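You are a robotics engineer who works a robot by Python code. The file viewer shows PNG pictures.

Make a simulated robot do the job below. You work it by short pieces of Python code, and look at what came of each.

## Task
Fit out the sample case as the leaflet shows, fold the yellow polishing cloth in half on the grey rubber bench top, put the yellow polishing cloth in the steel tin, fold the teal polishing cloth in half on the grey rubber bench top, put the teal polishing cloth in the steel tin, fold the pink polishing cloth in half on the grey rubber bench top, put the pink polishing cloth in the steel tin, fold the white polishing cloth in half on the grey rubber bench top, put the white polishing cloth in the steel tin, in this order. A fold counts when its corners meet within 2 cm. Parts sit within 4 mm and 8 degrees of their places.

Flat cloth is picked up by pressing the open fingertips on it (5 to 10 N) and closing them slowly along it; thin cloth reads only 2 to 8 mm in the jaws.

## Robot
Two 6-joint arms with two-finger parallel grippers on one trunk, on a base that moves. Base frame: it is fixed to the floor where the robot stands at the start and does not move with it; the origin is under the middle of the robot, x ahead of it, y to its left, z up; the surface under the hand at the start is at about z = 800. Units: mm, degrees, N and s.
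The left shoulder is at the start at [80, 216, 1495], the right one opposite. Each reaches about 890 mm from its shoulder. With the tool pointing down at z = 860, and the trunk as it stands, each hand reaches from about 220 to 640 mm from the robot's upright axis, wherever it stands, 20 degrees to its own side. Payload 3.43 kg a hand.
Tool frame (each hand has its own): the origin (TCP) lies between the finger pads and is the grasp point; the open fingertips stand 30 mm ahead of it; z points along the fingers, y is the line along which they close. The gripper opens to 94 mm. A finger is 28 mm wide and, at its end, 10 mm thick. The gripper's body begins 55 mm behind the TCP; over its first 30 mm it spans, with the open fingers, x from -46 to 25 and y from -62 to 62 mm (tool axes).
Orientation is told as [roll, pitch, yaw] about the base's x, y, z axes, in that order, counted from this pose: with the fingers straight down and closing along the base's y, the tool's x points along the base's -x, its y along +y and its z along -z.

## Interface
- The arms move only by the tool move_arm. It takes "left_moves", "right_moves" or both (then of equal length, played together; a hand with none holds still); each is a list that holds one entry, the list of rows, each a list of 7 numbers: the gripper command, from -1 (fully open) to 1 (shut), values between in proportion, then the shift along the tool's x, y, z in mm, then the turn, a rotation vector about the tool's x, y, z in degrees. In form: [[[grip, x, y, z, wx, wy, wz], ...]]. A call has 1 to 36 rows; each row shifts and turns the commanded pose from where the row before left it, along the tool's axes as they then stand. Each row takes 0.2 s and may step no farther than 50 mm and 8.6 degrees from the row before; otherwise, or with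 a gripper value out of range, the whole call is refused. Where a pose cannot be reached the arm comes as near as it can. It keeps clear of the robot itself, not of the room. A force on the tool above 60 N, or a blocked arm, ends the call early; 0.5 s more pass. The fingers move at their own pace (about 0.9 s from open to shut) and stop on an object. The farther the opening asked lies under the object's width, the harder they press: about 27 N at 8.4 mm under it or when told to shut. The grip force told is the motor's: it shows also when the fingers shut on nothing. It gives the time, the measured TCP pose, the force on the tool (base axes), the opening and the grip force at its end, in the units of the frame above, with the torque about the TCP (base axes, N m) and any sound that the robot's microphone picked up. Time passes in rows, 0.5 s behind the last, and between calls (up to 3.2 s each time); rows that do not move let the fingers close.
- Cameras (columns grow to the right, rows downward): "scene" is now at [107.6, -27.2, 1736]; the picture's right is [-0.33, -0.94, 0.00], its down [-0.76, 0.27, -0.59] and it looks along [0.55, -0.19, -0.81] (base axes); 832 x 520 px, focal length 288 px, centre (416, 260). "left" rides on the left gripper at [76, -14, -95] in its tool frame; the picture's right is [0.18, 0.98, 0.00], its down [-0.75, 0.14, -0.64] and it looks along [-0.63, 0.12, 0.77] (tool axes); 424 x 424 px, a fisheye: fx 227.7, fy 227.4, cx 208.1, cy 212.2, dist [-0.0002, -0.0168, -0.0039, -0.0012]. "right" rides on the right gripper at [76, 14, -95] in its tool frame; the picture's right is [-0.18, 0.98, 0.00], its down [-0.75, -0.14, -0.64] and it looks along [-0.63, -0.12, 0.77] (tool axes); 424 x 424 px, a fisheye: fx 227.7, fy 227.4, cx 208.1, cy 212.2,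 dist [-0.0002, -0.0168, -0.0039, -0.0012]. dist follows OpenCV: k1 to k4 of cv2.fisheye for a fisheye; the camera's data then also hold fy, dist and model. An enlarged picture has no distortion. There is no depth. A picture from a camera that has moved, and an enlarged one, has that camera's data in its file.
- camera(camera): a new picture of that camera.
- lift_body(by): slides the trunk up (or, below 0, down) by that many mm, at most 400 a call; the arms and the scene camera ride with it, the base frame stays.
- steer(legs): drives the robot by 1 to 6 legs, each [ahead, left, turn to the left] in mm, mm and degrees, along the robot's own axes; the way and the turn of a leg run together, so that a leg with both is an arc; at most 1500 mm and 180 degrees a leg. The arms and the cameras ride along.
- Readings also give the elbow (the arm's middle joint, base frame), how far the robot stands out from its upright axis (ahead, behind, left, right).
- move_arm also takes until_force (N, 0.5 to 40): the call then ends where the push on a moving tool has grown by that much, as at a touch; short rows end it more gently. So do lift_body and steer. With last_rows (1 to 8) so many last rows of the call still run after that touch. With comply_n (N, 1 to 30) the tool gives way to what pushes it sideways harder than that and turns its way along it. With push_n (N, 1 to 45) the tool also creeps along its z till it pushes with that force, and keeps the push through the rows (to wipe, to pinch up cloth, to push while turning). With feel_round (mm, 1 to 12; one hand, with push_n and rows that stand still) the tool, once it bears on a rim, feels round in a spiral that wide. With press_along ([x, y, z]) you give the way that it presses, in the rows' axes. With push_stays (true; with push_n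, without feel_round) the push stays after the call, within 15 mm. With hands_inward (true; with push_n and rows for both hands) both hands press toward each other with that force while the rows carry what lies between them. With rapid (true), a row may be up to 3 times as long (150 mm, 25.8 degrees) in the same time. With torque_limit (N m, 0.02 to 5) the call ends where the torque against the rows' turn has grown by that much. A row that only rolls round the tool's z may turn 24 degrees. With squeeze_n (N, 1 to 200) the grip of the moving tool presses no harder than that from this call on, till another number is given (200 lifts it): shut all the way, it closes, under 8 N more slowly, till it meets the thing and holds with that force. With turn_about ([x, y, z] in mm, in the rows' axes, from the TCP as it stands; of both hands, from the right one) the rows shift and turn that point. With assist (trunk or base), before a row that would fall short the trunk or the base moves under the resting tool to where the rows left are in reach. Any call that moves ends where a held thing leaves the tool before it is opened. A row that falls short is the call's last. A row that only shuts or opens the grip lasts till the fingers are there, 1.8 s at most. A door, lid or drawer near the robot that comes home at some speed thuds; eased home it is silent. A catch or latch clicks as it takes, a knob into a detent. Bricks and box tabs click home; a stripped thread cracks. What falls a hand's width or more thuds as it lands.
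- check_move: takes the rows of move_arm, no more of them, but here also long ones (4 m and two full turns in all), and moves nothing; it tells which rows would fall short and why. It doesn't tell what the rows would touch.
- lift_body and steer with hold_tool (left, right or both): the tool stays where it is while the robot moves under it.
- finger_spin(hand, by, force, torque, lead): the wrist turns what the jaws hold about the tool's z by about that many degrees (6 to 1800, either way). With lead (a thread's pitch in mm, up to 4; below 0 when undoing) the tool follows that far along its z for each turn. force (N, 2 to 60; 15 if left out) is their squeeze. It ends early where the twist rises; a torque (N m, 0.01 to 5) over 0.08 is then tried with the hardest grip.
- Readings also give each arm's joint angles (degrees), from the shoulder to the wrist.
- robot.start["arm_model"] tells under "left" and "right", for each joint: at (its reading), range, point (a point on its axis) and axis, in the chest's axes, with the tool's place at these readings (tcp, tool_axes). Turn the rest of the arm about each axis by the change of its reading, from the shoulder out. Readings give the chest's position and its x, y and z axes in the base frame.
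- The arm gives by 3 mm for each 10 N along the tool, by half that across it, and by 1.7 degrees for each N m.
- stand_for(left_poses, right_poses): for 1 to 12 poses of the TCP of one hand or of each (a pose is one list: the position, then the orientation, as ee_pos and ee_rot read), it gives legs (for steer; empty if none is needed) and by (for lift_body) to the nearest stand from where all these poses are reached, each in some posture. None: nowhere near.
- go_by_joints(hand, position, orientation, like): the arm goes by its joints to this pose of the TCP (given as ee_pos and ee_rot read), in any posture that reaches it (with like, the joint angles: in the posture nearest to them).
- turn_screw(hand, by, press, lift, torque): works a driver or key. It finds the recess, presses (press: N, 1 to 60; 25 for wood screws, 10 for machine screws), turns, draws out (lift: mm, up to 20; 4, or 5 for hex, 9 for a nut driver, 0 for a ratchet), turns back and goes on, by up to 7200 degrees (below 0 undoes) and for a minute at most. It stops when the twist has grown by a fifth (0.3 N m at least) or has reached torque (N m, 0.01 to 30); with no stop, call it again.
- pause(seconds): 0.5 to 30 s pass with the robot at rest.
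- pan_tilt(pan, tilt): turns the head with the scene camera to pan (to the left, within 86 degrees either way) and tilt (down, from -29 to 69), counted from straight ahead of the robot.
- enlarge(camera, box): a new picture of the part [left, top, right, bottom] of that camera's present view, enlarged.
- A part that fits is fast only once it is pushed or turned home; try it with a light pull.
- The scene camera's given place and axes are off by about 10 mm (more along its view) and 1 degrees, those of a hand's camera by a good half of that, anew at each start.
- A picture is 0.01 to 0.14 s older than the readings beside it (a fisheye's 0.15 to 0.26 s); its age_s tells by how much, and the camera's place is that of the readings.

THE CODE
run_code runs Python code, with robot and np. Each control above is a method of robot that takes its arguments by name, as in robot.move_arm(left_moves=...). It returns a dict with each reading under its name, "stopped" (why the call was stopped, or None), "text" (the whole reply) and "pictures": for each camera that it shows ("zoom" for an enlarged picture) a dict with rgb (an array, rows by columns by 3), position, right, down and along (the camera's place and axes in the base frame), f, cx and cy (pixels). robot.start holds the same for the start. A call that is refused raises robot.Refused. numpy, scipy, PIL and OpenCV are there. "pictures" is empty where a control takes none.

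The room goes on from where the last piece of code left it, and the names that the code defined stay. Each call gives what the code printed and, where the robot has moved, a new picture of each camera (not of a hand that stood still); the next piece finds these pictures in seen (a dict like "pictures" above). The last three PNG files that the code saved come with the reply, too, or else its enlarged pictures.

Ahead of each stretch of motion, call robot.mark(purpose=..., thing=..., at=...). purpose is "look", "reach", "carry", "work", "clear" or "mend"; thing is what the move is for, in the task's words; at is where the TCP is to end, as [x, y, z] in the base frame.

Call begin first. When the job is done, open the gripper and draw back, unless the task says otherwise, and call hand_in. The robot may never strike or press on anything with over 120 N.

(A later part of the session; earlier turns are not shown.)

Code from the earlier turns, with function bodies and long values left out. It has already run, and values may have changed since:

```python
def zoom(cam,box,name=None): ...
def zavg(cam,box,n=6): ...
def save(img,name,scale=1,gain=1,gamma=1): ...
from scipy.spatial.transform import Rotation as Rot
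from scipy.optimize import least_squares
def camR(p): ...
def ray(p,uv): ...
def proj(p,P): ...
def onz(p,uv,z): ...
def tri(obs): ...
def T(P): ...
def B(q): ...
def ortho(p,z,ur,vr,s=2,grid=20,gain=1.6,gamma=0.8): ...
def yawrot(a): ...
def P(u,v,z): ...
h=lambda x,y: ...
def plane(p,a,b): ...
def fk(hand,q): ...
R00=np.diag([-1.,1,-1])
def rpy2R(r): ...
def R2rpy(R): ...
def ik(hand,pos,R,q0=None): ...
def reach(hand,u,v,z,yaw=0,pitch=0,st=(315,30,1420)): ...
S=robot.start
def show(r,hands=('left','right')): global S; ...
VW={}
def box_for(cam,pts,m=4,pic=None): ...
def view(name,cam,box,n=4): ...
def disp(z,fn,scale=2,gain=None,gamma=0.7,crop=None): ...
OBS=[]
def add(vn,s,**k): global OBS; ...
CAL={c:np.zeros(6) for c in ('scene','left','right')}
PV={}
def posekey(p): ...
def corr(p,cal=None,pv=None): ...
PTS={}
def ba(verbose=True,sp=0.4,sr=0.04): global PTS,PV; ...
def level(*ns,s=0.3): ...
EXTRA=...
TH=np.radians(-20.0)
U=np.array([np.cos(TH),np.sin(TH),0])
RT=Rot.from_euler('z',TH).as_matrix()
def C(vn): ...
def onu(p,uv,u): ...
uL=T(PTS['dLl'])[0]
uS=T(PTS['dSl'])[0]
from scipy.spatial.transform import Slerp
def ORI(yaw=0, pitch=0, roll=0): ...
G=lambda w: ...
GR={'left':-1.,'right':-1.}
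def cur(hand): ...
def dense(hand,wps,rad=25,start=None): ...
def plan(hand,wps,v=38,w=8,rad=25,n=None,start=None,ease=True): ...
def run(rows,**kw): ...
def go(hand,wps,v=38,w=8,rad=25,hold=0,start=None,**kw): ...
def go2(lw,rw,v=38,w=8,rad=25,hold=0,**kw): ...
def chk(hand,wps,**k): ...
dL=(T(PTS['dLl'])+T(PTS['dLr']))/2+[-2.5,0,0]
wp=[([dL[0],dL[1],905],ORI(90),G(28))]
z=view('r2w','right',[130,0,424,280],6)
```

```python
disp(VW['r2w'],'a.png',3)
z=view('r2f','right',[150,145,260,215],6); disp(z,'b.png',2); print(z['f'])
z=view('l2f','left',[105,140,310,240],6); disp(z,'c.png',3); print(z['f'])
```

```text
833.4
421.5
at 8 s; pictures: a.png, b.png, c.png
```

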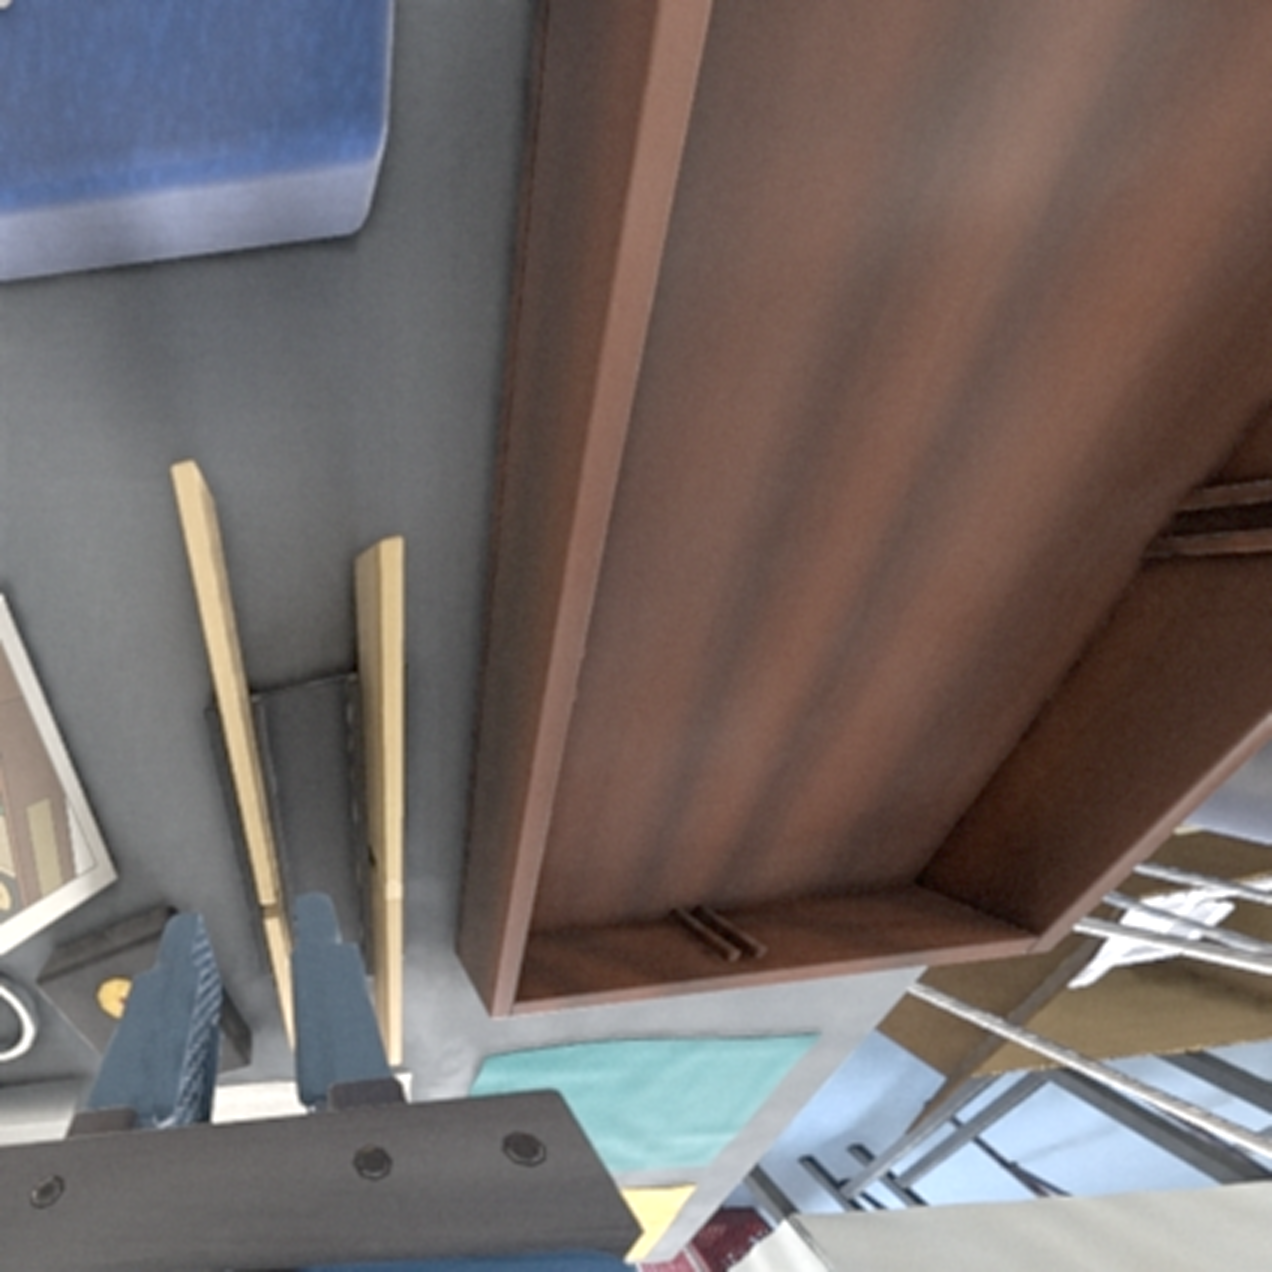

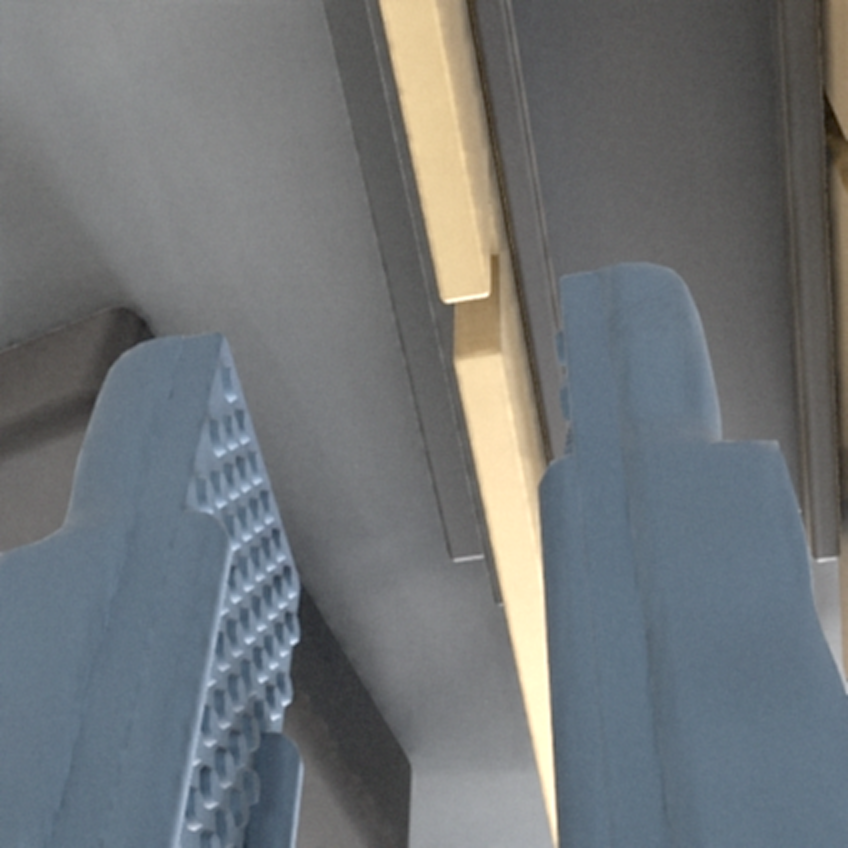

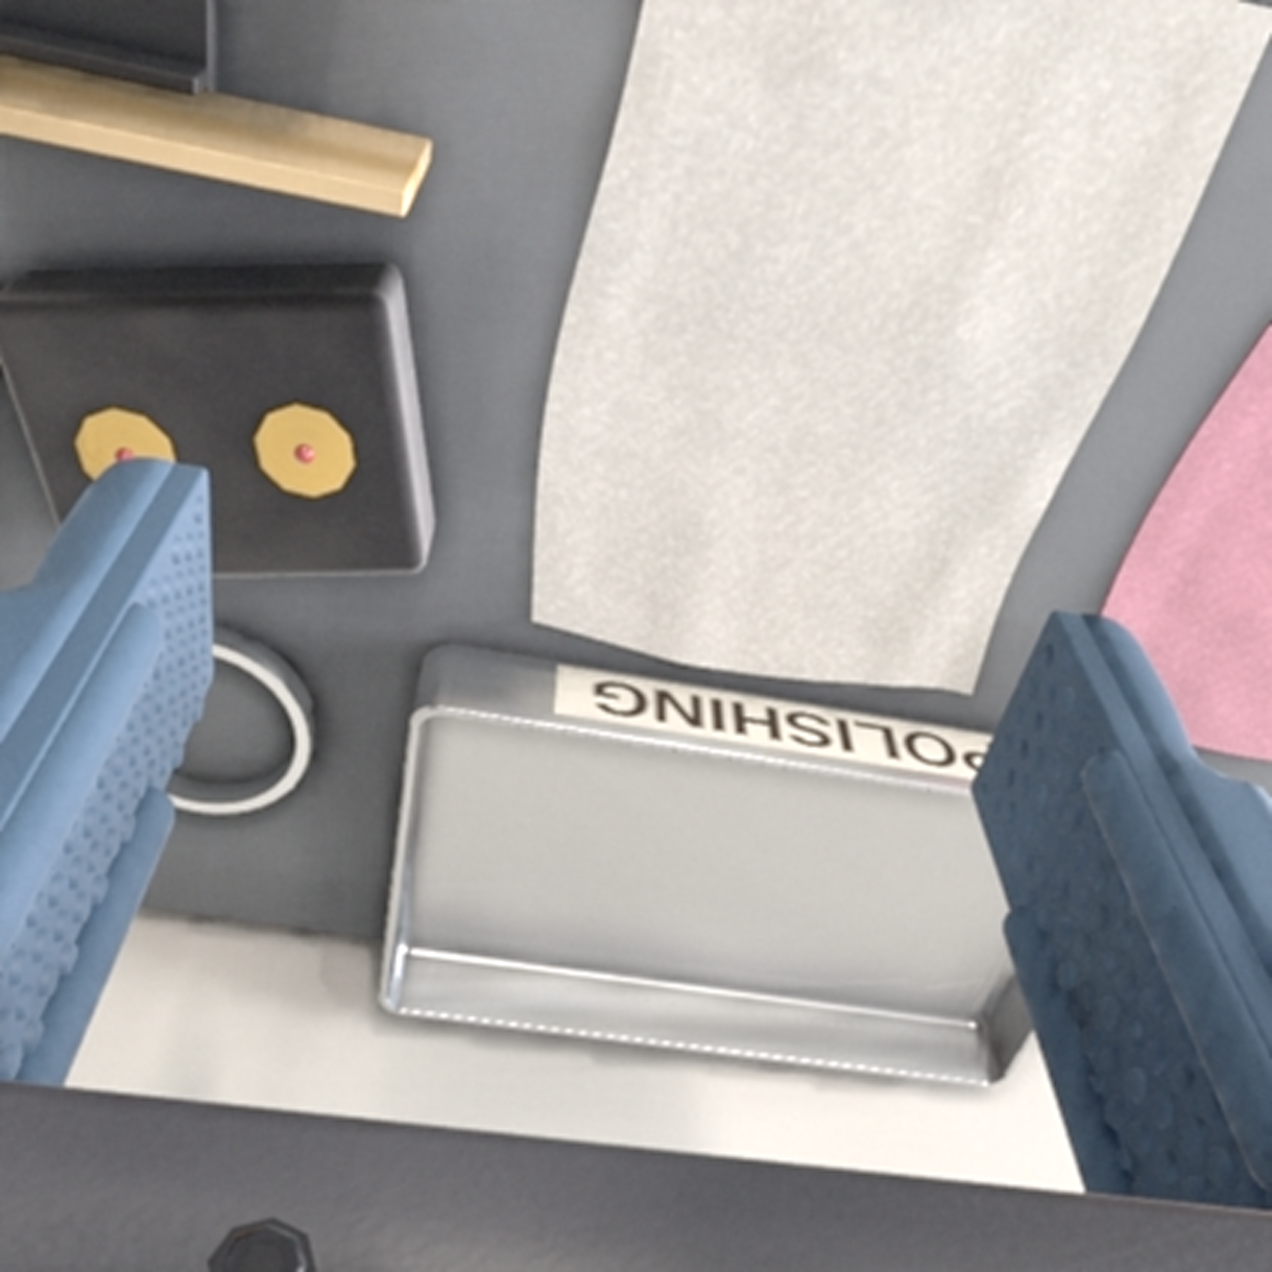

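```python
add('r2',3,dLr=(329,355),dSr=(626,461),cBL=(781,1138),iBL=(818,1118),tBR=(777,1193),wFR=(669,1218))
add('r2w',3,iFL=(1033,937),tFR=(822,1034),fFL=(918,882))
add('s1',2,tFR=(141,1027))
add('s2',2,pL6=(622,172),pR6=(698,180),gR=(105,62))
def toolcam(p,cal):
    # corrected camera expressed in the tool frame
    q=corr(p,cal); Rt=rpy2R(p['rot']); o=dict(q)
    o['position']=Rt.T@(q['position']-p['tcp'])
    for k in ('right','down','along'): o[k]=Rt.T@q[k]
    return o
FO=[('r2f',1,-1,(223/2,333/2)),('r2f',-1,-1,(299/2,588/2)),('r2f',1,1,(561/2,277/2)),('r1b',1,1,(503/3,764/3)),('r1c',1,-1,(1040/3,1148/3)),
    ('l2f',1,-1,(208/3,468/3)),('l2f',-1,-1,(213/3,672/3)),('l2f',1,1,(1052/3,612/3)),('l2f',-1,1,(971/3,790/3))]
def fres(pts,cal,det=False):
    def e(n):
        out=[]
        for vn,sx,sy,uv in FO:
            p=VW[vn]; q=toolcam(p,cal[p['cam']]); X=np.array([sx*(14+n[0]),sy*(p['w']/2+n[1]),30+n[2]])
            out.append((proj(q,X)-uv)/p['f']*150/0.35)
        return np.r_[np.concatenate(out),n/np.array([1.0,1.5,0.7])]
    e0=e(np.zeros(3)); J=np.stack([e(np.eye(3)[k])-e0 for k in range(3)],1); n=-np.linalg.lstsq(J,e0,rcond=None)[0]
    if det: return n,e0+J@n
    return e0+J@n
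ba(False)
print('no fingers',{n:T(PTS[n]) for n in ('dLl','dLr','cBL','cFR','wFR')}); print(fres(PTS,CAL,True))
EXTRA.append(fres)
import time;t0=time.time();ba();print(time.time()-t0); print(fres(PTS,CAL,True))
```

```text
scene [-4.41 -3.96 -6.1  -1.06  0.52  0.51] +- [3.16 3.53 4.62 0.21 0.21 0.26]
left [ 2.47 -4.5  -3.02  0.33  0.22  0.  ] +- [1.27 2.28 2.67 0.22 0.21 0.23]
right [ 3.8  -0.34 -2.58  0.04 -0.49 -0.49] +- [0.91 2.1  2.58 0.15 0.19 0.22]
rms px 0.44648991554588197 []
no fingers {'dLl': array([814.38,  77.87, 847.06]), 'dLr': array([ 814.85, -141.76,  847.09]), 'cBL': array([728.64,  32.5 , 851.39]), 'cFR': array([ 532.68, -203.69,  851.41]), 'wFR': array([748.63, 119.5 , 800.73])}
(array([-0.43,  0.71, -0.1 ]), array([ 2.01,  0.85,  1.85, -0.28,  0.42,  1.27,  1.34, -1.94,  0.95, -0.74, -4.06,  0.25, -3.2 ,  1.04, -2.64, -0.61, -2.84, -1.02, -0.43,  0.48,
       -0.15]))
scene [-3.76 -2.95 -3.8  -1.01  0.52  0.48] +- [2.79 3.18 2.05 0.2  0.17 0.13]
left [ 1.36 -4.56 -3.77  0.31  0.24 -0.03] +- [0.43 0.67 0.97 0.19 0.14 0.1 ]
right [ 4.21 -0.55 -3.19 -0.06 -0.48 -0.51] +- [0.34 0.59 1.03 0.14 0.12 0.11]
rms px 0.4522660809781632 []
cBL [728.36  31.8  852.83] [0.5 0.4 1.1]
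cBR [ 728.53 -203.63  852.88] [0.6 0.6 1.2]
cFR [ 533.29 -203.45  852.85] [0.8 0.7 1.2]
dLl [813.69  77.02 848.72] [0.6 0.5 1.3]
dLr [ 814.26 -141.64  848.74] [0.5 0.5 1.3]
dSl [769.18  57.06 849.88] [0.5 0.5 1.3]
dSr [ 769.81 -121.54  849.7 ] [0.5 0.4 1.2]
fBR [ 719.54 -195.28  812.85] [1.3 1.6 5. ]
gL [879.47  55.87 831.07] [0.9 0.6 1.7]
gR [887.67  13.44 833.64] [1.3 0.9 2.7]
iBL [720.37  24.47 853.24] [0.5 0.4 1.2]
iBR [ 720.68 -196.05  852.79] [0.6 0.6 1.2]
iFL [540.99  24.7  852.69] [0.7 0.7 1.1]
iFR [ 541.08 -196.4   852.8 ] [0.8 0.7 1.2]
pL1 [ 776.67 -198.29  829.55] [0.6 0.5 1.3]
pL2 [ 786.58 -199.55  829.58] [0.6 0.6 1.3]
pL6 [ 838.38 -205.38  829.64] [0.7 0.6 1.3]
pR1 [ 773.01 -230.12  829.65] [0.7 0.6 1.3]
pR2 [ 782.99 -231.33  829.59] [0.7 0.6 1.3]
pR6 [ 834.78 -237.29  829.6 ] [0.7 0.7 1.3]
pkBL [935.96 422.64 803.03] [1.7 1.5 1.7]
pkFR [744.56 294.2  802.34] [1.  1.4 1.7]
tBL [712.5  249.02 803.99] [0.9 1.2 1.8]
tBR [704.94 111.89 802.9 ] [0.6 0.6 1.4]
tFR [518.61 124.6  802.4 ] [0.8 0.9 1.6]
wBR [934.36 118.32 802.77] [1.1 0.8 1.7]
wFL [746.59 255.18 802.55] [0.9 1.2 1.7]
wFR [748.26 118.43 802.46] [0.6 0.6 1.4]
3.0552635192871094
(array([-0.41,  0.93, -0.01]), array([ 0.38,  0.97,  0.32, -0.41, -0.31,  1.3 ,  0.13, -1.76, -0.24, -0.73, -0.46,  0.48, -0.06,  0.97,  0.33, -0.27, -0.12, -0.97, -0.41,  0.62,
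       -0.02]))
at 8 s; pictures: none, as the robot has not moved
```

```python
print(T(onz(C('r2f'),(441/2,302/2),848.7)),T(onz(C('r2f'),(490/2,297/2),848.7)),T(onz(C('r2f'),(455/2,362/2),848.7)),T(onz(C('r2f'),(501/2,354/2),848.7)))
print(T(onz(C('r2'),(358/3,347/3),848.7)),T(onz(C('r2'),(656/3,455/3),849.7)))
rows=plan('right',[([811.6,-32.3,885],ORI(90.1),G(26)),([811.6,-32.3,852],ORI(90.1),G(22))],v=20,rad=10)
rows+=[[1,0,0,0,0,0,0]]
robot.mark(purpose='reach',thing='long divider',at=P(811.6,-32.3,852))
r=run({'right':rows})
z=view('r3','right',[130,0,300,215],4); disp(z,'a.png',2)
z=view('l3','left',[0,40,190,230],4); disp(z,'b.png',2)
```

```text
[814.48 -35.1  848.7 ] [809.48 -34.78 848.7 ] [814.31 -28.07 848.7 ] [809.43 -28.16 848.7 ]
[ 809.67 -141.62  848.7 ] [ 765.19 -121.41  849.7 ]
t 10.4 stopped None
right T [811.67 -32.23 854.  ] rot [ 0.1  0.2 90.1] F [-0.01 -3.2   4.5 ] tq [0.33, -0.14, 0.11] w 4.4 gf 26.6 q [-18.7, 19.6, 0.0, 57.3, -0.1, -77.2, -70.4]
chest [ 297.47   28.56 1495.3 ] base [291.3, -75.5, -18.8]
right joints allow a turn about the tool's z of [240.0, -100.0]
at 10 s; pictures: scene, right, a.png, b.png
```

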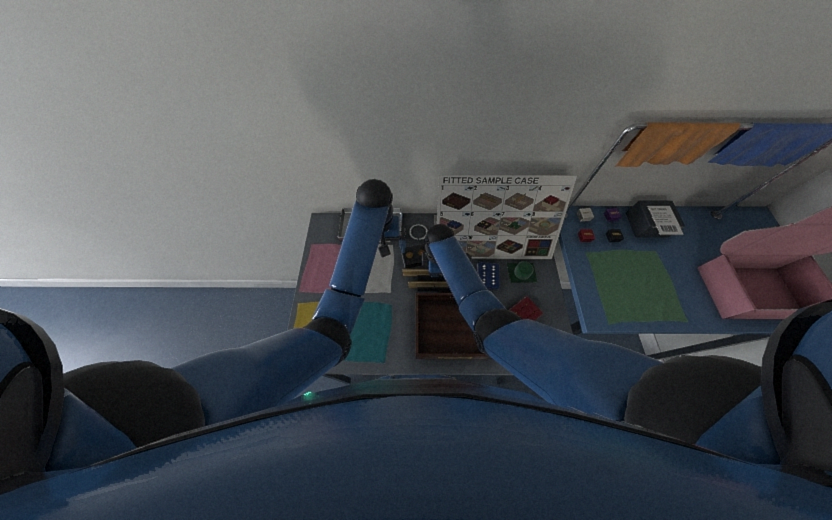

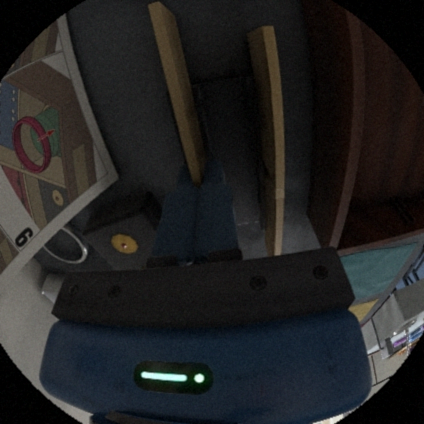

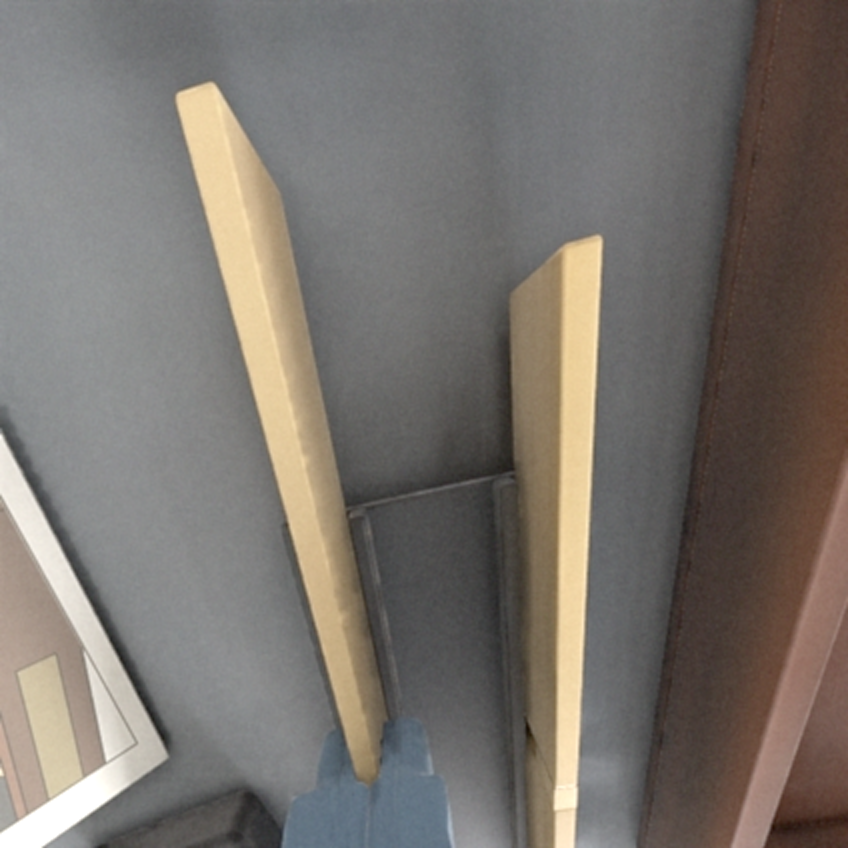

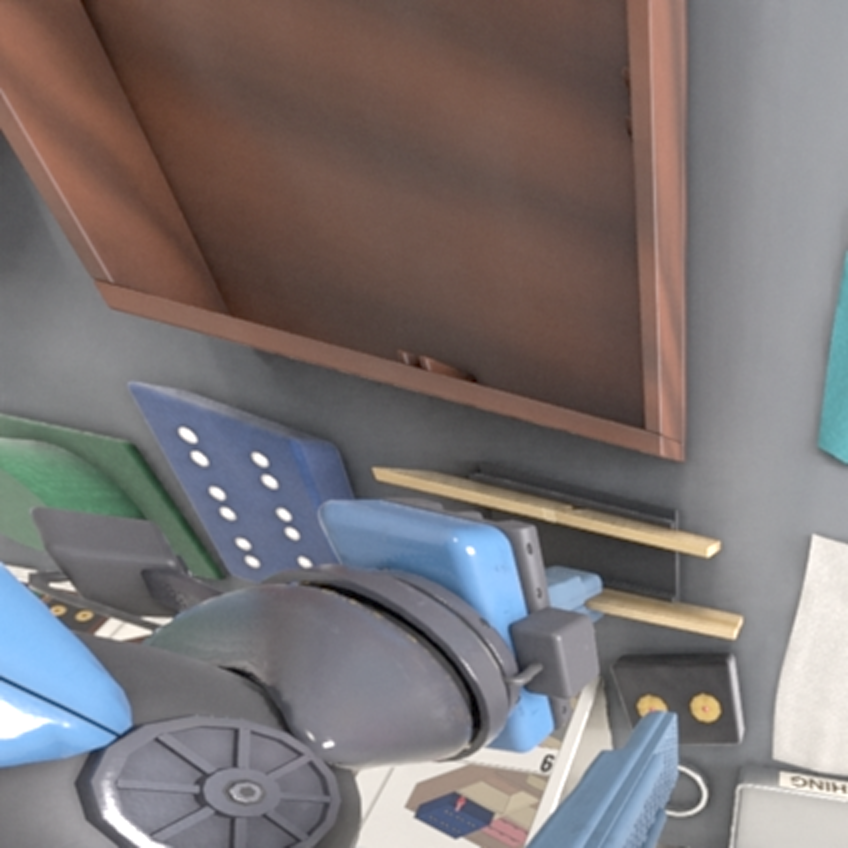

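```python
add('r3',2,dSr=(565,245))
robot.mark(purpose='carry',thing='long divider',at=P(630.8,-85.8,856))
r=go('right',[([811.6,-32.3,925],),([630.8,-85.8,925],ORI(90)),([630.8,-85.8,904],ORI(90))],v=35,rad=22)
z=view('r4','right',[130,0,300,215],6); disp(z,'a.png',3)
z=view('s4','scene',[400,280,510,370],6); disp(z,'b.png',2)
z=view('l4','left',[0,0,180,110],6); disp(z,'c.png',3)
```

```text
t 13.1 stopped None
right T [629.83 -86.39 901.6 ] rot [-0.1 -0.4 90. ] F [-0.73 -2.39 -0.7 ] tq [0.21, -0.12, 0.13] w 4.4 gf 27.5 q [-20.6, -14.0, 0.0, 105.6, 0.4, -91.3, -68.5]
chest [ 297.76   28.35 1495.3 ] base [291.3, -75.5, -18.8]
right joints allow a turn about the tool's z of [240.0, -100.0]
at 13 s; pictures: scene, right, a.png, b.png, c.png
```

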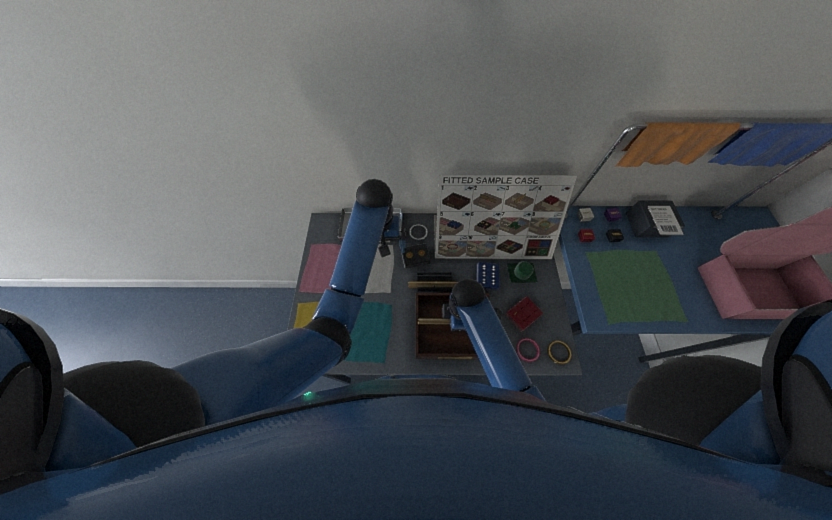

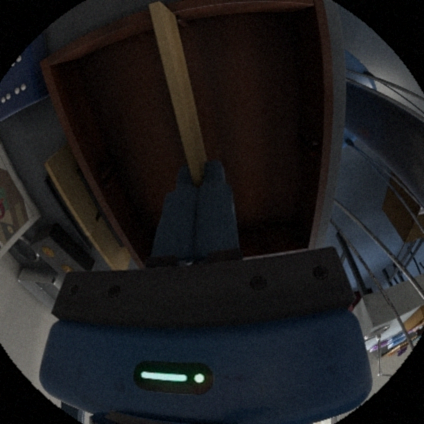

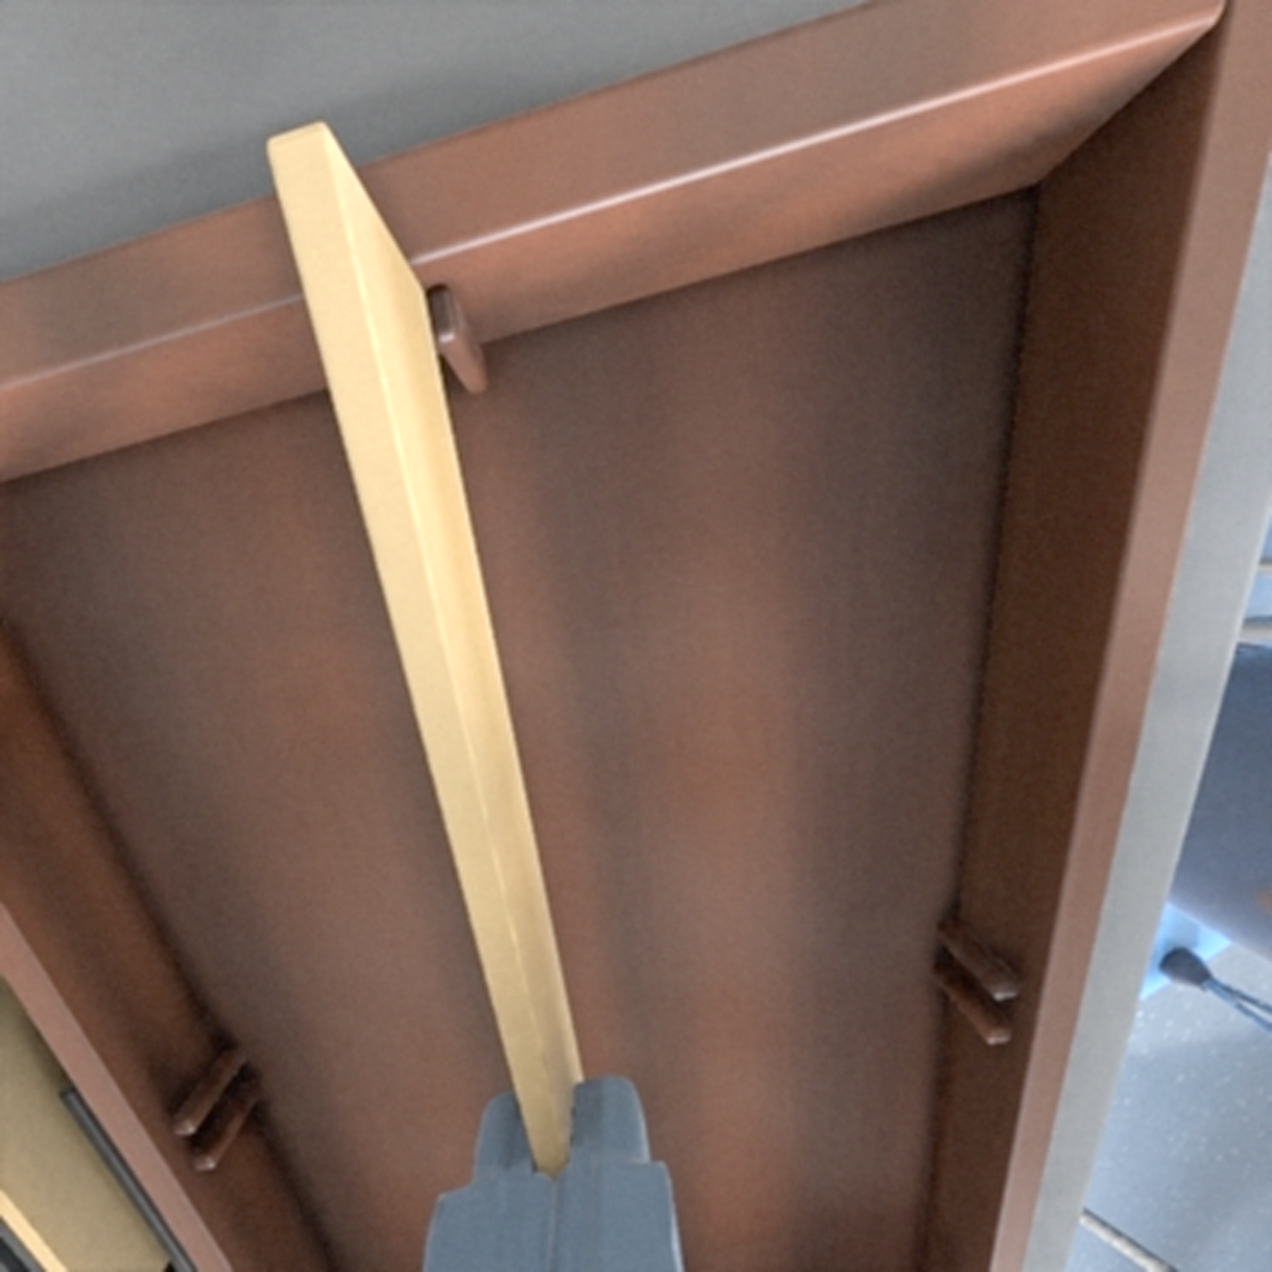

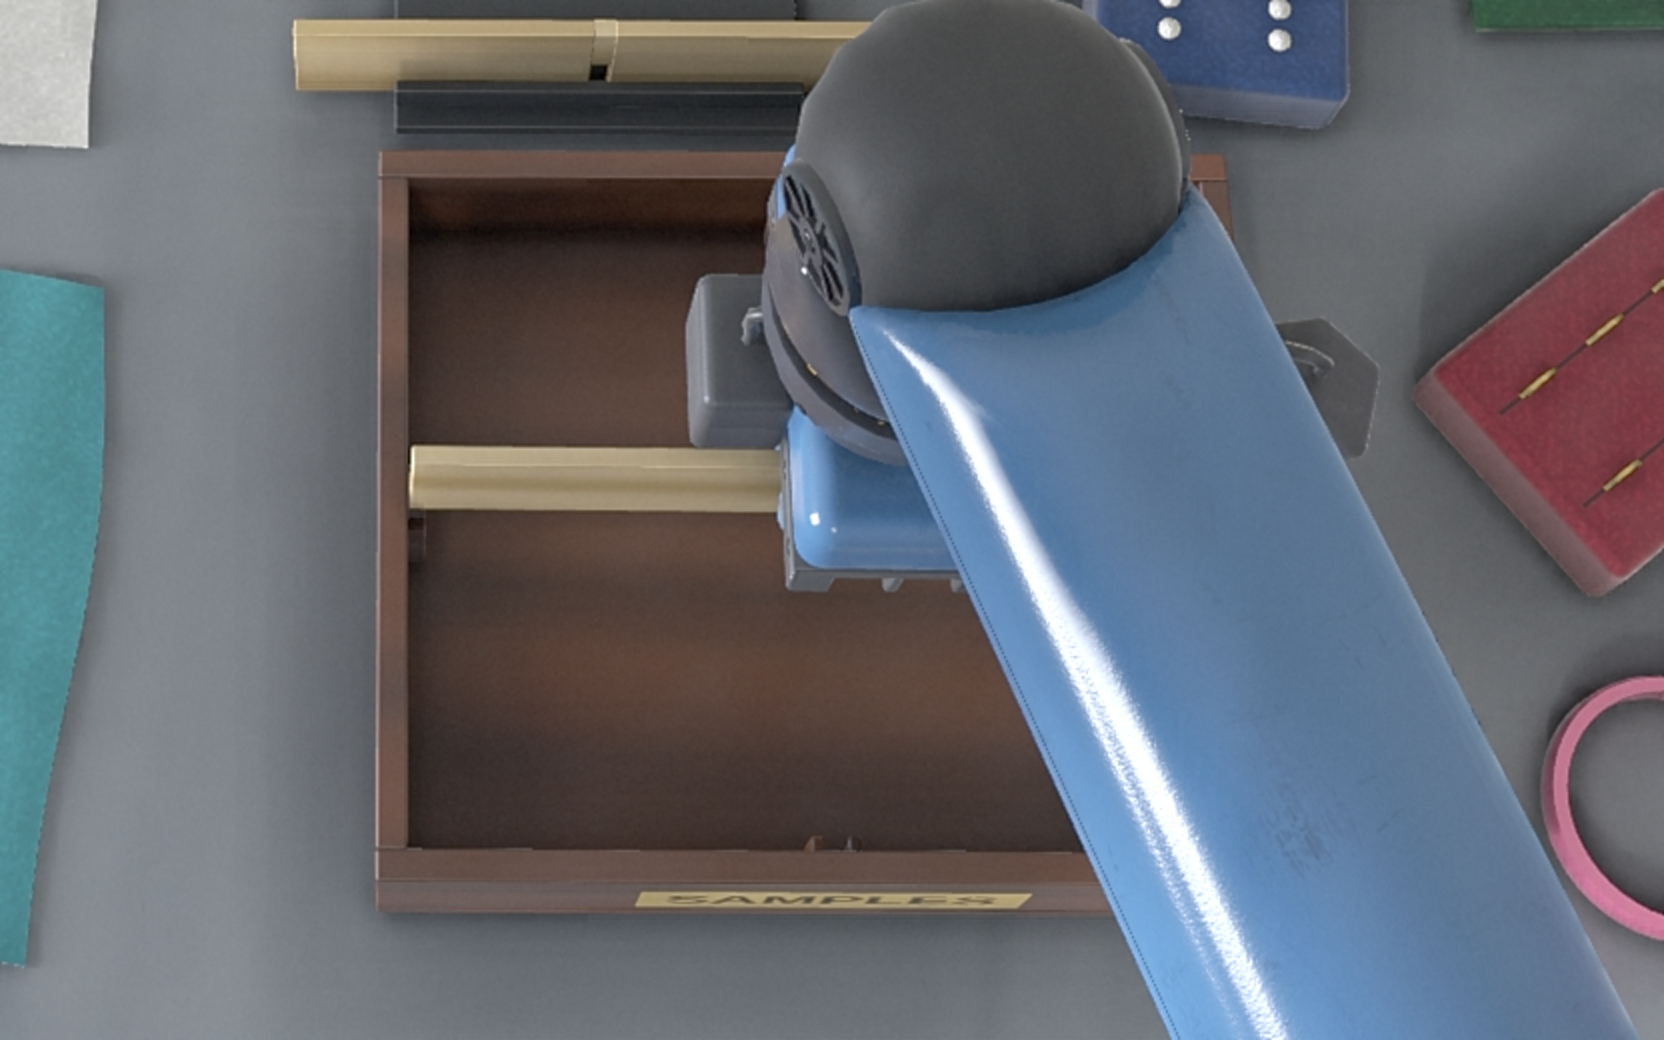

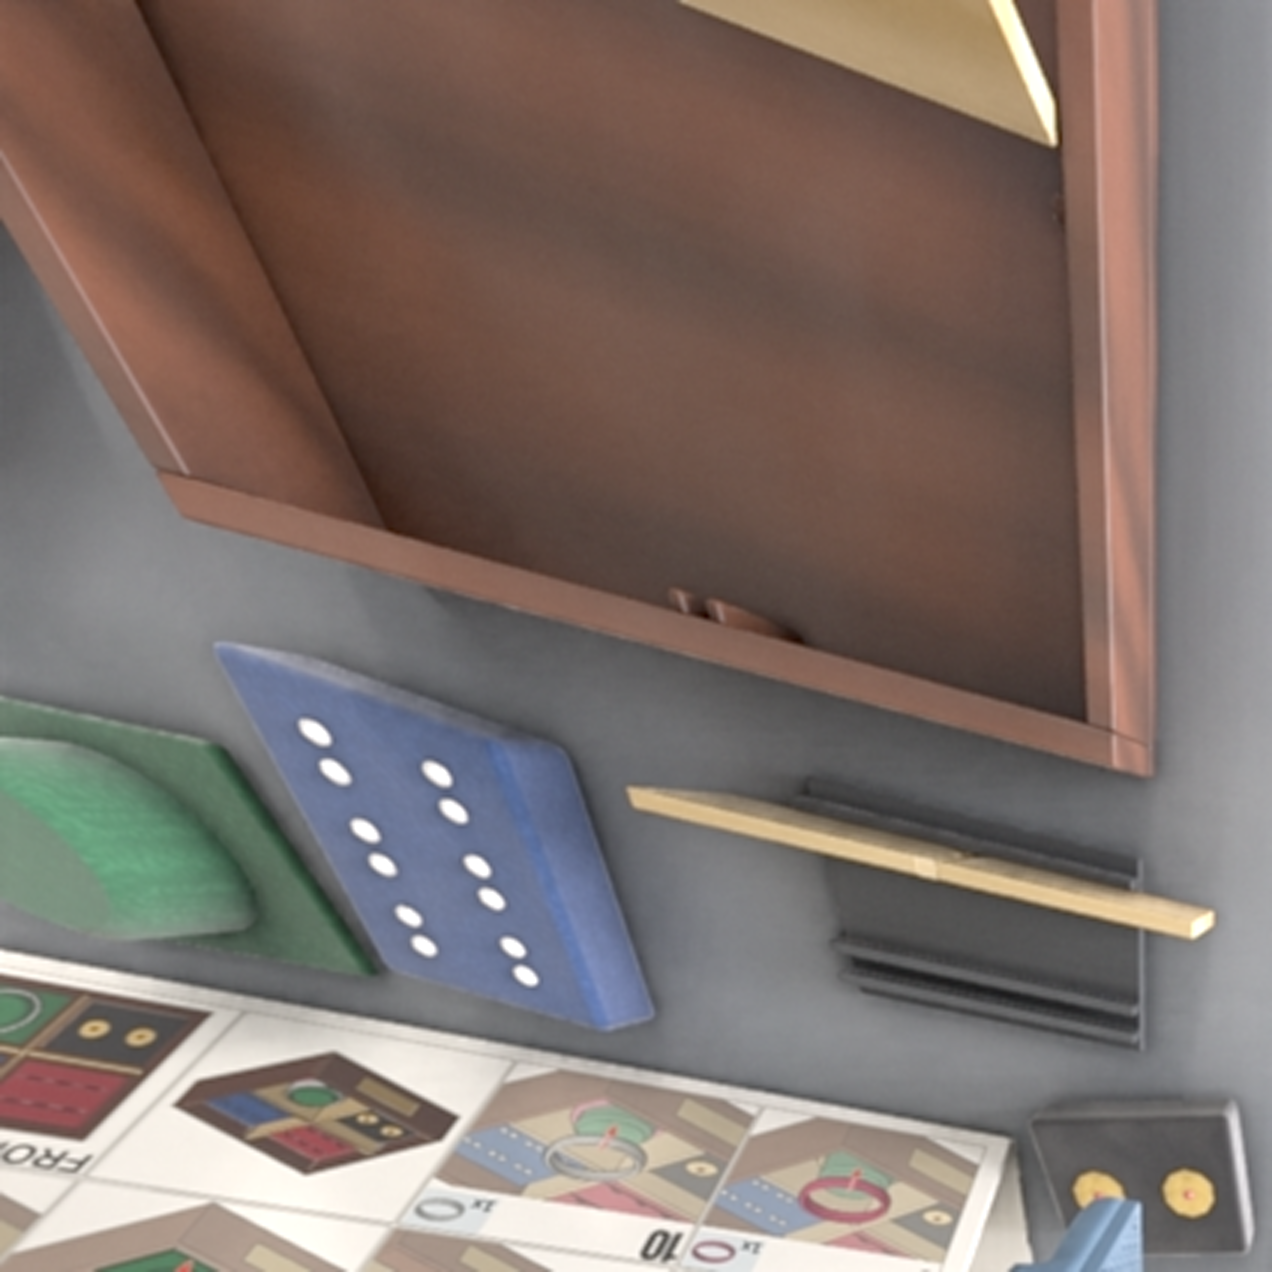

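```python
z=view('r4b','right',[30,0,200,130],6); disp(z,'a.png',3)
z=view('r4c','right',[150,0,215,45],8); disp(z,'b.png',2); print(z['f'])
z=view('s4b','scene',[408,312,440,336],8); disp(z,'c.png',1.5,gamma=0.5); print(z['f'])
```

```text
769.1
4614.1
at 13 s; pictures: a.png, b.png, c.png
```

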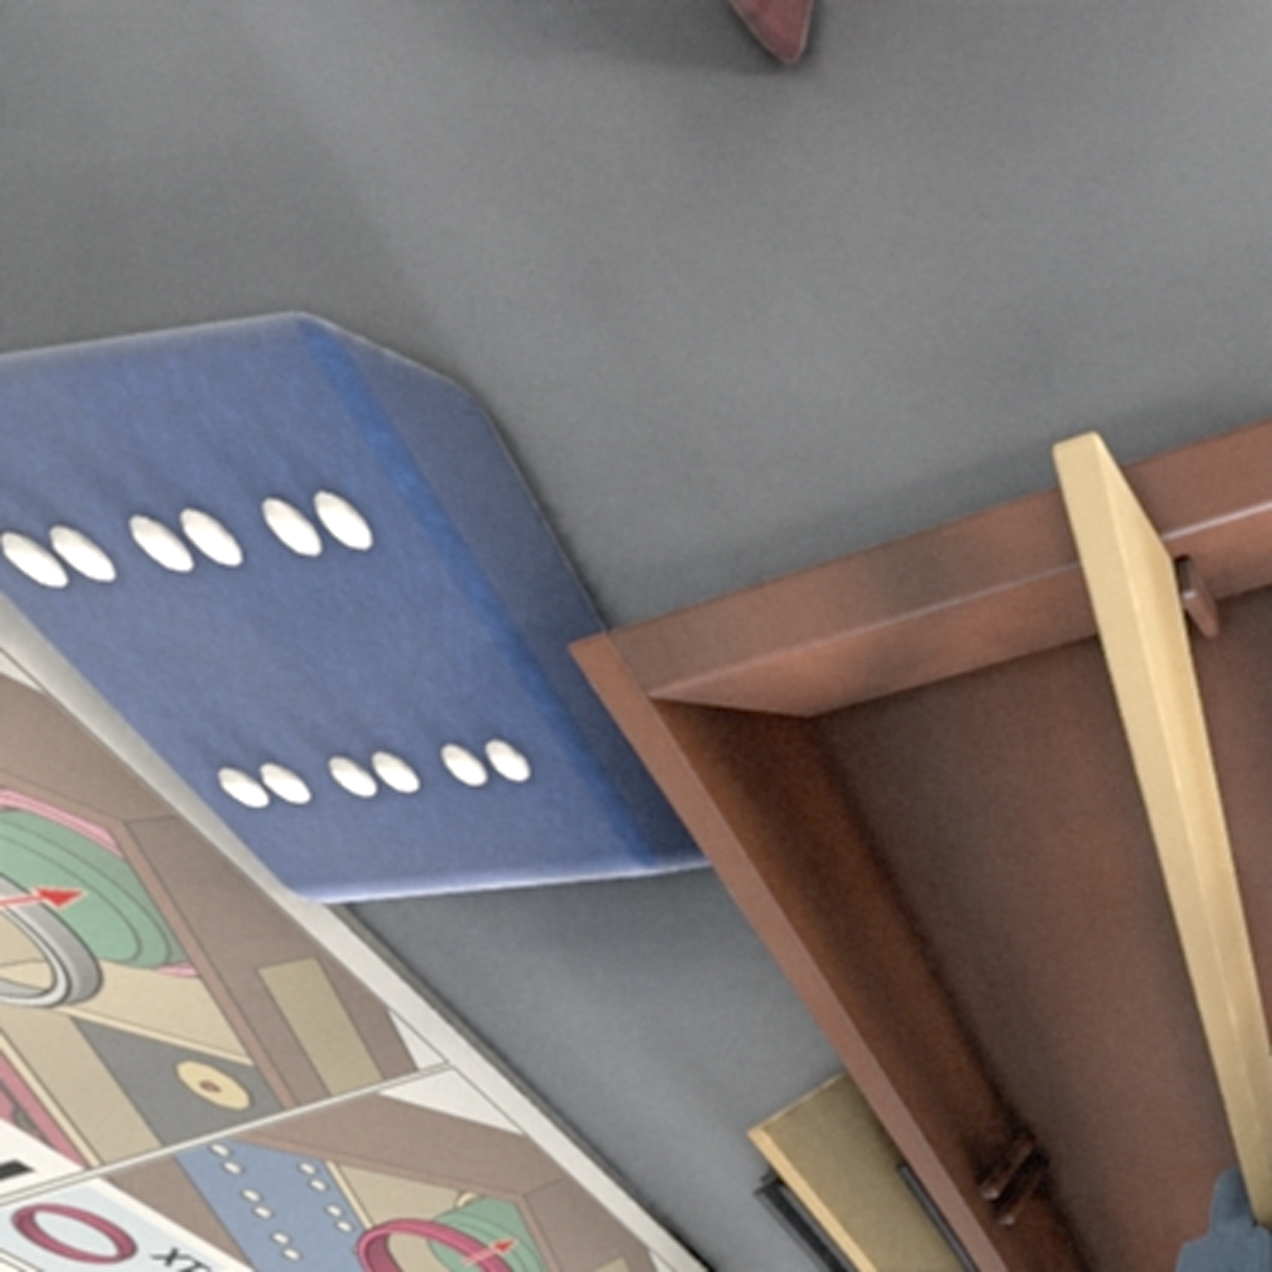

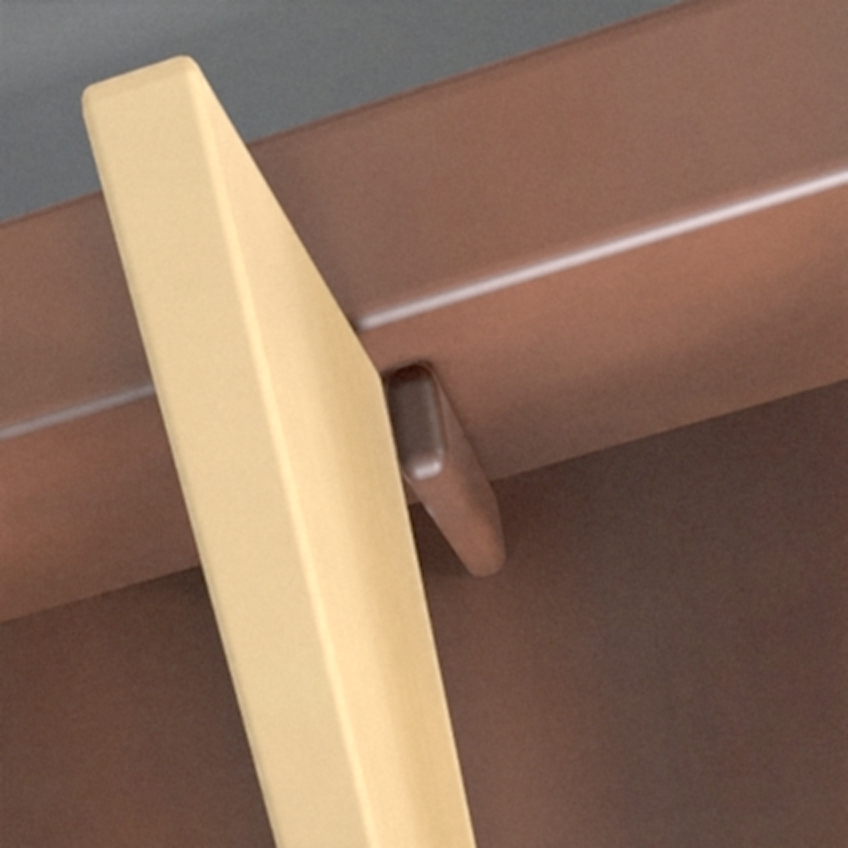

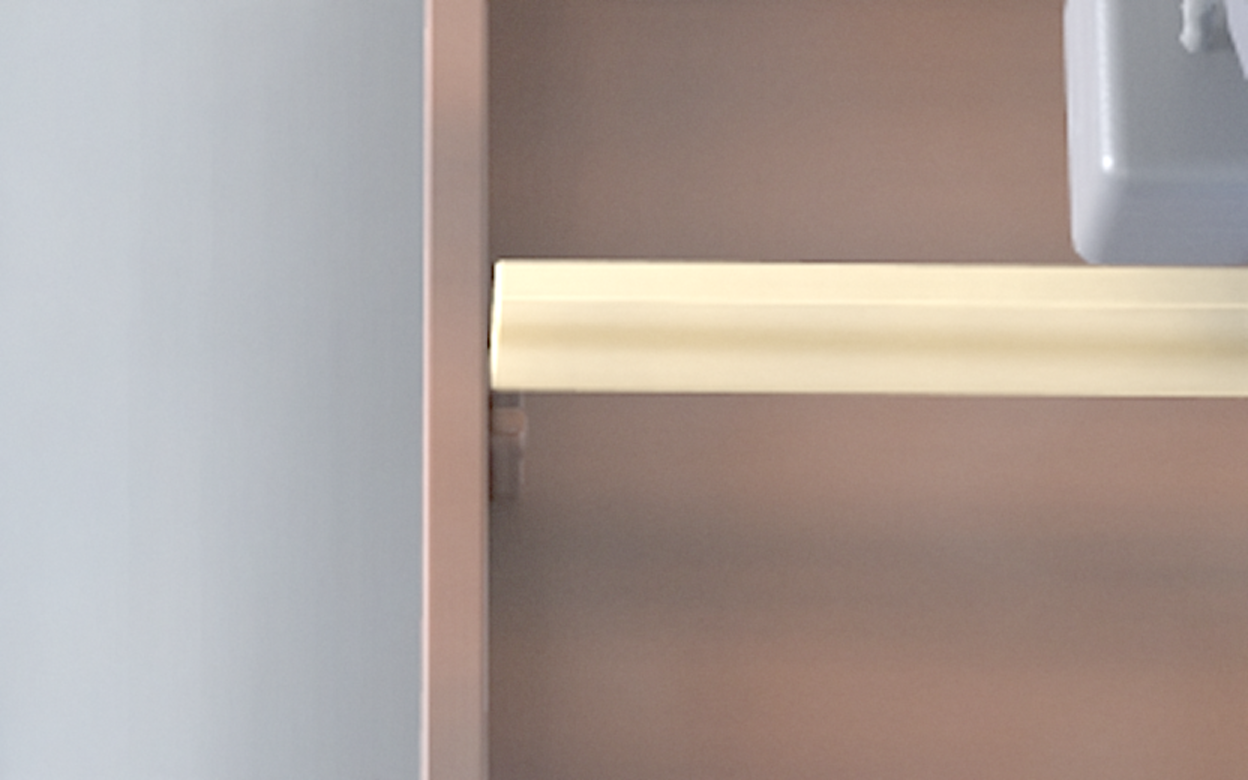

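```python
add('r4b',3,cBR=(569,645),iBR=(649,696),fBR=(807,716),pR1=(343,520),pR2=(292,527),pR6=(34,560),pL1=(508,761),pL2=(464,765),pL6=(243,787))
add('r4',3,iFR=(1222,10),fFR=(1036,183)); add('r1c',3,fFR=(1115,417))
add('r4c',2,rRf=(416,420)); add('r1b',3,rRf=(124,275),rRb=(134,319)); add('s1',2,rRf=(1163,650),rRb=(1161,620))
ba(False)
for n in ('iBL','iBR','iFL','iFR','fBR','fFR','rRf','rRb','dLr','dLl','wFR'): print(n,T(PTS[n]))
ztop=T(PTS['dLr'])[2]-854+901.6
c=C('r4c')
print('near top',T(onz(c,(78/2,90/2),ztop)),T(onz(c,(193/2,52/2),ztop)))
print('near bottom',T(onz(c,(381/2,378/2),ztop-41)))
zr=T(PTS['rRf'])[2]
print('rib',[T(onz(c,np.array(q)/2,zr)) for q in [(385,373),(408,478),(430,360),(445,470)]])
print('wall edge',T(onz(c,(500/2,290/2),852.8)))
print('far top',T(onz(C('s4b'),(497/1.5,260/1.5),ztop)),T(onz(C('s4b'),(497/1.5,299/1.5),ztop)),'bottom',T(onz(C('s4b'),(491/1.5,389/1.5),ztop-41)),'wall',T(onz(C('s4b'),(488/1.5,389/1.5),852.8)),'rib',T(onz(C('s4b'),(507/1.5,409/1.5),zr)),T(onz(C('s4b'),(507/1.5,433/1.5),zr)))
print('far bottom by left',T(onz(C('l4'),(1056/3,148/3),ztop-41)), T(tri([(C('l4'),(1056/3,127/3)),(C('s4b'),(491/1.5,389/1.5))])[0]))
```

```text
scene [-2.5  -3.83 -3.6  -1.08  0.43  0.38] +- [2.58 3.   1.71 0.18 0.16 0.11]
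left [ 1.02 -4.33 -3.43  0.42  0.37 -0.08] +- [0.39 0.64 0.9  0.17 0.13 0.09]
right [ 3.96 -0.62 -2.6  -0.06 -0.38 -0.58] +- [0.29 0.55 0.91 0.11 0.1  0.09]
rms px 0.5137398762756397 [('r1b', 'rRf', array([-1.8, -0.1])), ('r1c', 'fFR', array([-1.4,  0.8]))]
iBL [720.3   24.44 852.87]
iBR [ 721.11 -196.03  852.45]
iFL [540.89  24.26 852.32]
iFR [ 541.45 -196.81  852.47]
fBR [ 720.79 -195.85  809.53]
fFR [ 541.87 -196.04  808.93]
rRf [ 626.59 -193.56  844.7 ]
rRb [ 635.31 -191.97  848.28]
dLr [ 814.52 -141.4   848.27]
dLl [813.53  77.25 848.26]
wFR [747.94 118.55 801.99]
near top [ 632.19 -194.66  895.87] [ 627.33 -194.67  895.87]
near bottom [ 627.15 -193.64  854.87]
rib [array([ 627.96, -195.84,  844.7 ]), array([ 627.85, -191.27,  844.7 ]), array([ 624.95, -195.82,  844.7 ]), array([ 625.34, -191.16,  844.7 ])]
wall edge [ 619.36 -195.99  852.8 ]
far top [632.83  23.27 895.87] [627.98  23.26 895.87] bottom [627.48  23.54 854.87] wall [628.02  23.9  852.8 ] rib [627.53  21.36 844.7 ] [624.42  21.36 844.7 ]
far bottom by left [632.86  23.54 854.87] [628.81  22.98 850.75]
at 13 s; pictures: none, as the robot has not moved
```

```python
rows=plan('right',[([630.85,-86.8,901.3],ORI(90.25,0.2))],ease=False)
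st=(B([630.85,-86.8,901.3]),ORI(90.25,0.2))
rows+=[[1,0,0,0,0,0,0]]
rows+=plan('right',[([630.85,-86.8,853],)],v=4.5,start=st,ease=False)
r=run({'right':rows},until_force=6)
z=view('r5','right',[130,0,300,215],4); disp(z,'a.png',2)
z=view('s5','scene',[400,280,510,370],4); disp(z,'b.png',1.5)
```

```text
t 16.5 stopped stopped in row 13 (right hand): the force on the tool changed by as much as was asked; the commanded pose now lies on the row's line, as far along as the tool got
right T [631.28 -87.15 855.9 ] rot [-0.1  0.1 90. ] F [ 0.48 -2.49  1.8 ] tq [0.2, 0.04, 0.27] w 4.4 gf 26.7 q [-20.7, -12.7, 0.0, 96.2, -0.1, -83.5, -68.3]
chest [ 298.42   28.59 1495.3 ] base [291.3, -75.5, -18.8]
right joints allow a turn about the tool's z of [240.0, -100.0]
stopped in row 13 (right hand) the force on the tool changed by as much as was asked; the commanded pose now lies on the row's line, as far along as the tool got
t: 16.5
left_ee_pos: [804.4, -161.6, 1025.6]
left_ee_rot: [0.0, 0.0, -19.1]
left_wrist_force: [2.0, -0.4, -1.1]
left_torque: [0.04, 0.29, -0.03]
left_gripper_width: 94.0
left_gripper_force: 0.1
left_joint angles: [-16.6, 17.0, 0.0, 92.5, 0.0, -109.5, 16.6]
left_elbow: [551.0, 20.0, 1160.0]
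right_ee_pos: [563.4, -297.8, 855.9]
right_ee_rot: [-0.1, 0.1, 70.0]
right_wrist_force: [-0.4, -2.5, 1.8]
right_torque: [0.2, 0.04, 0.27]
right_gripper_width: 4.4
right_gripper_force: 26.7
right_joint angles: [-20.7, -12.7, 0.0, 96.2, -0.1, -83.5, -68.3]
right_elbow: [252.0, -306.0, 1134.0]
right joints allow a turn about the tool's z of: [240.0, -100.0]
trunk travel left (down, up): [-827.0, 13.0]
robot x, y, heading: [291.3, -75.5, -18.8]
stands out: [560.0, 380.0, 340.0, 360.0]
chest position: [290.2, -75.2, 1495.3]
chest axes: [[0.9453, -0.3263, -0.0003], [0.3263, 0.9453, 0.0], [0.0003, -0.0001, 1.0]]
head pan, tilt: [0.0, 61.9]
stopped in row 13 (right hand): the force on the tool changed by as much as was asked; the commanded pose now lies on the row's line, as far along as the tool got
at 16 s; pictures: scene, right, a.png, b.png
```

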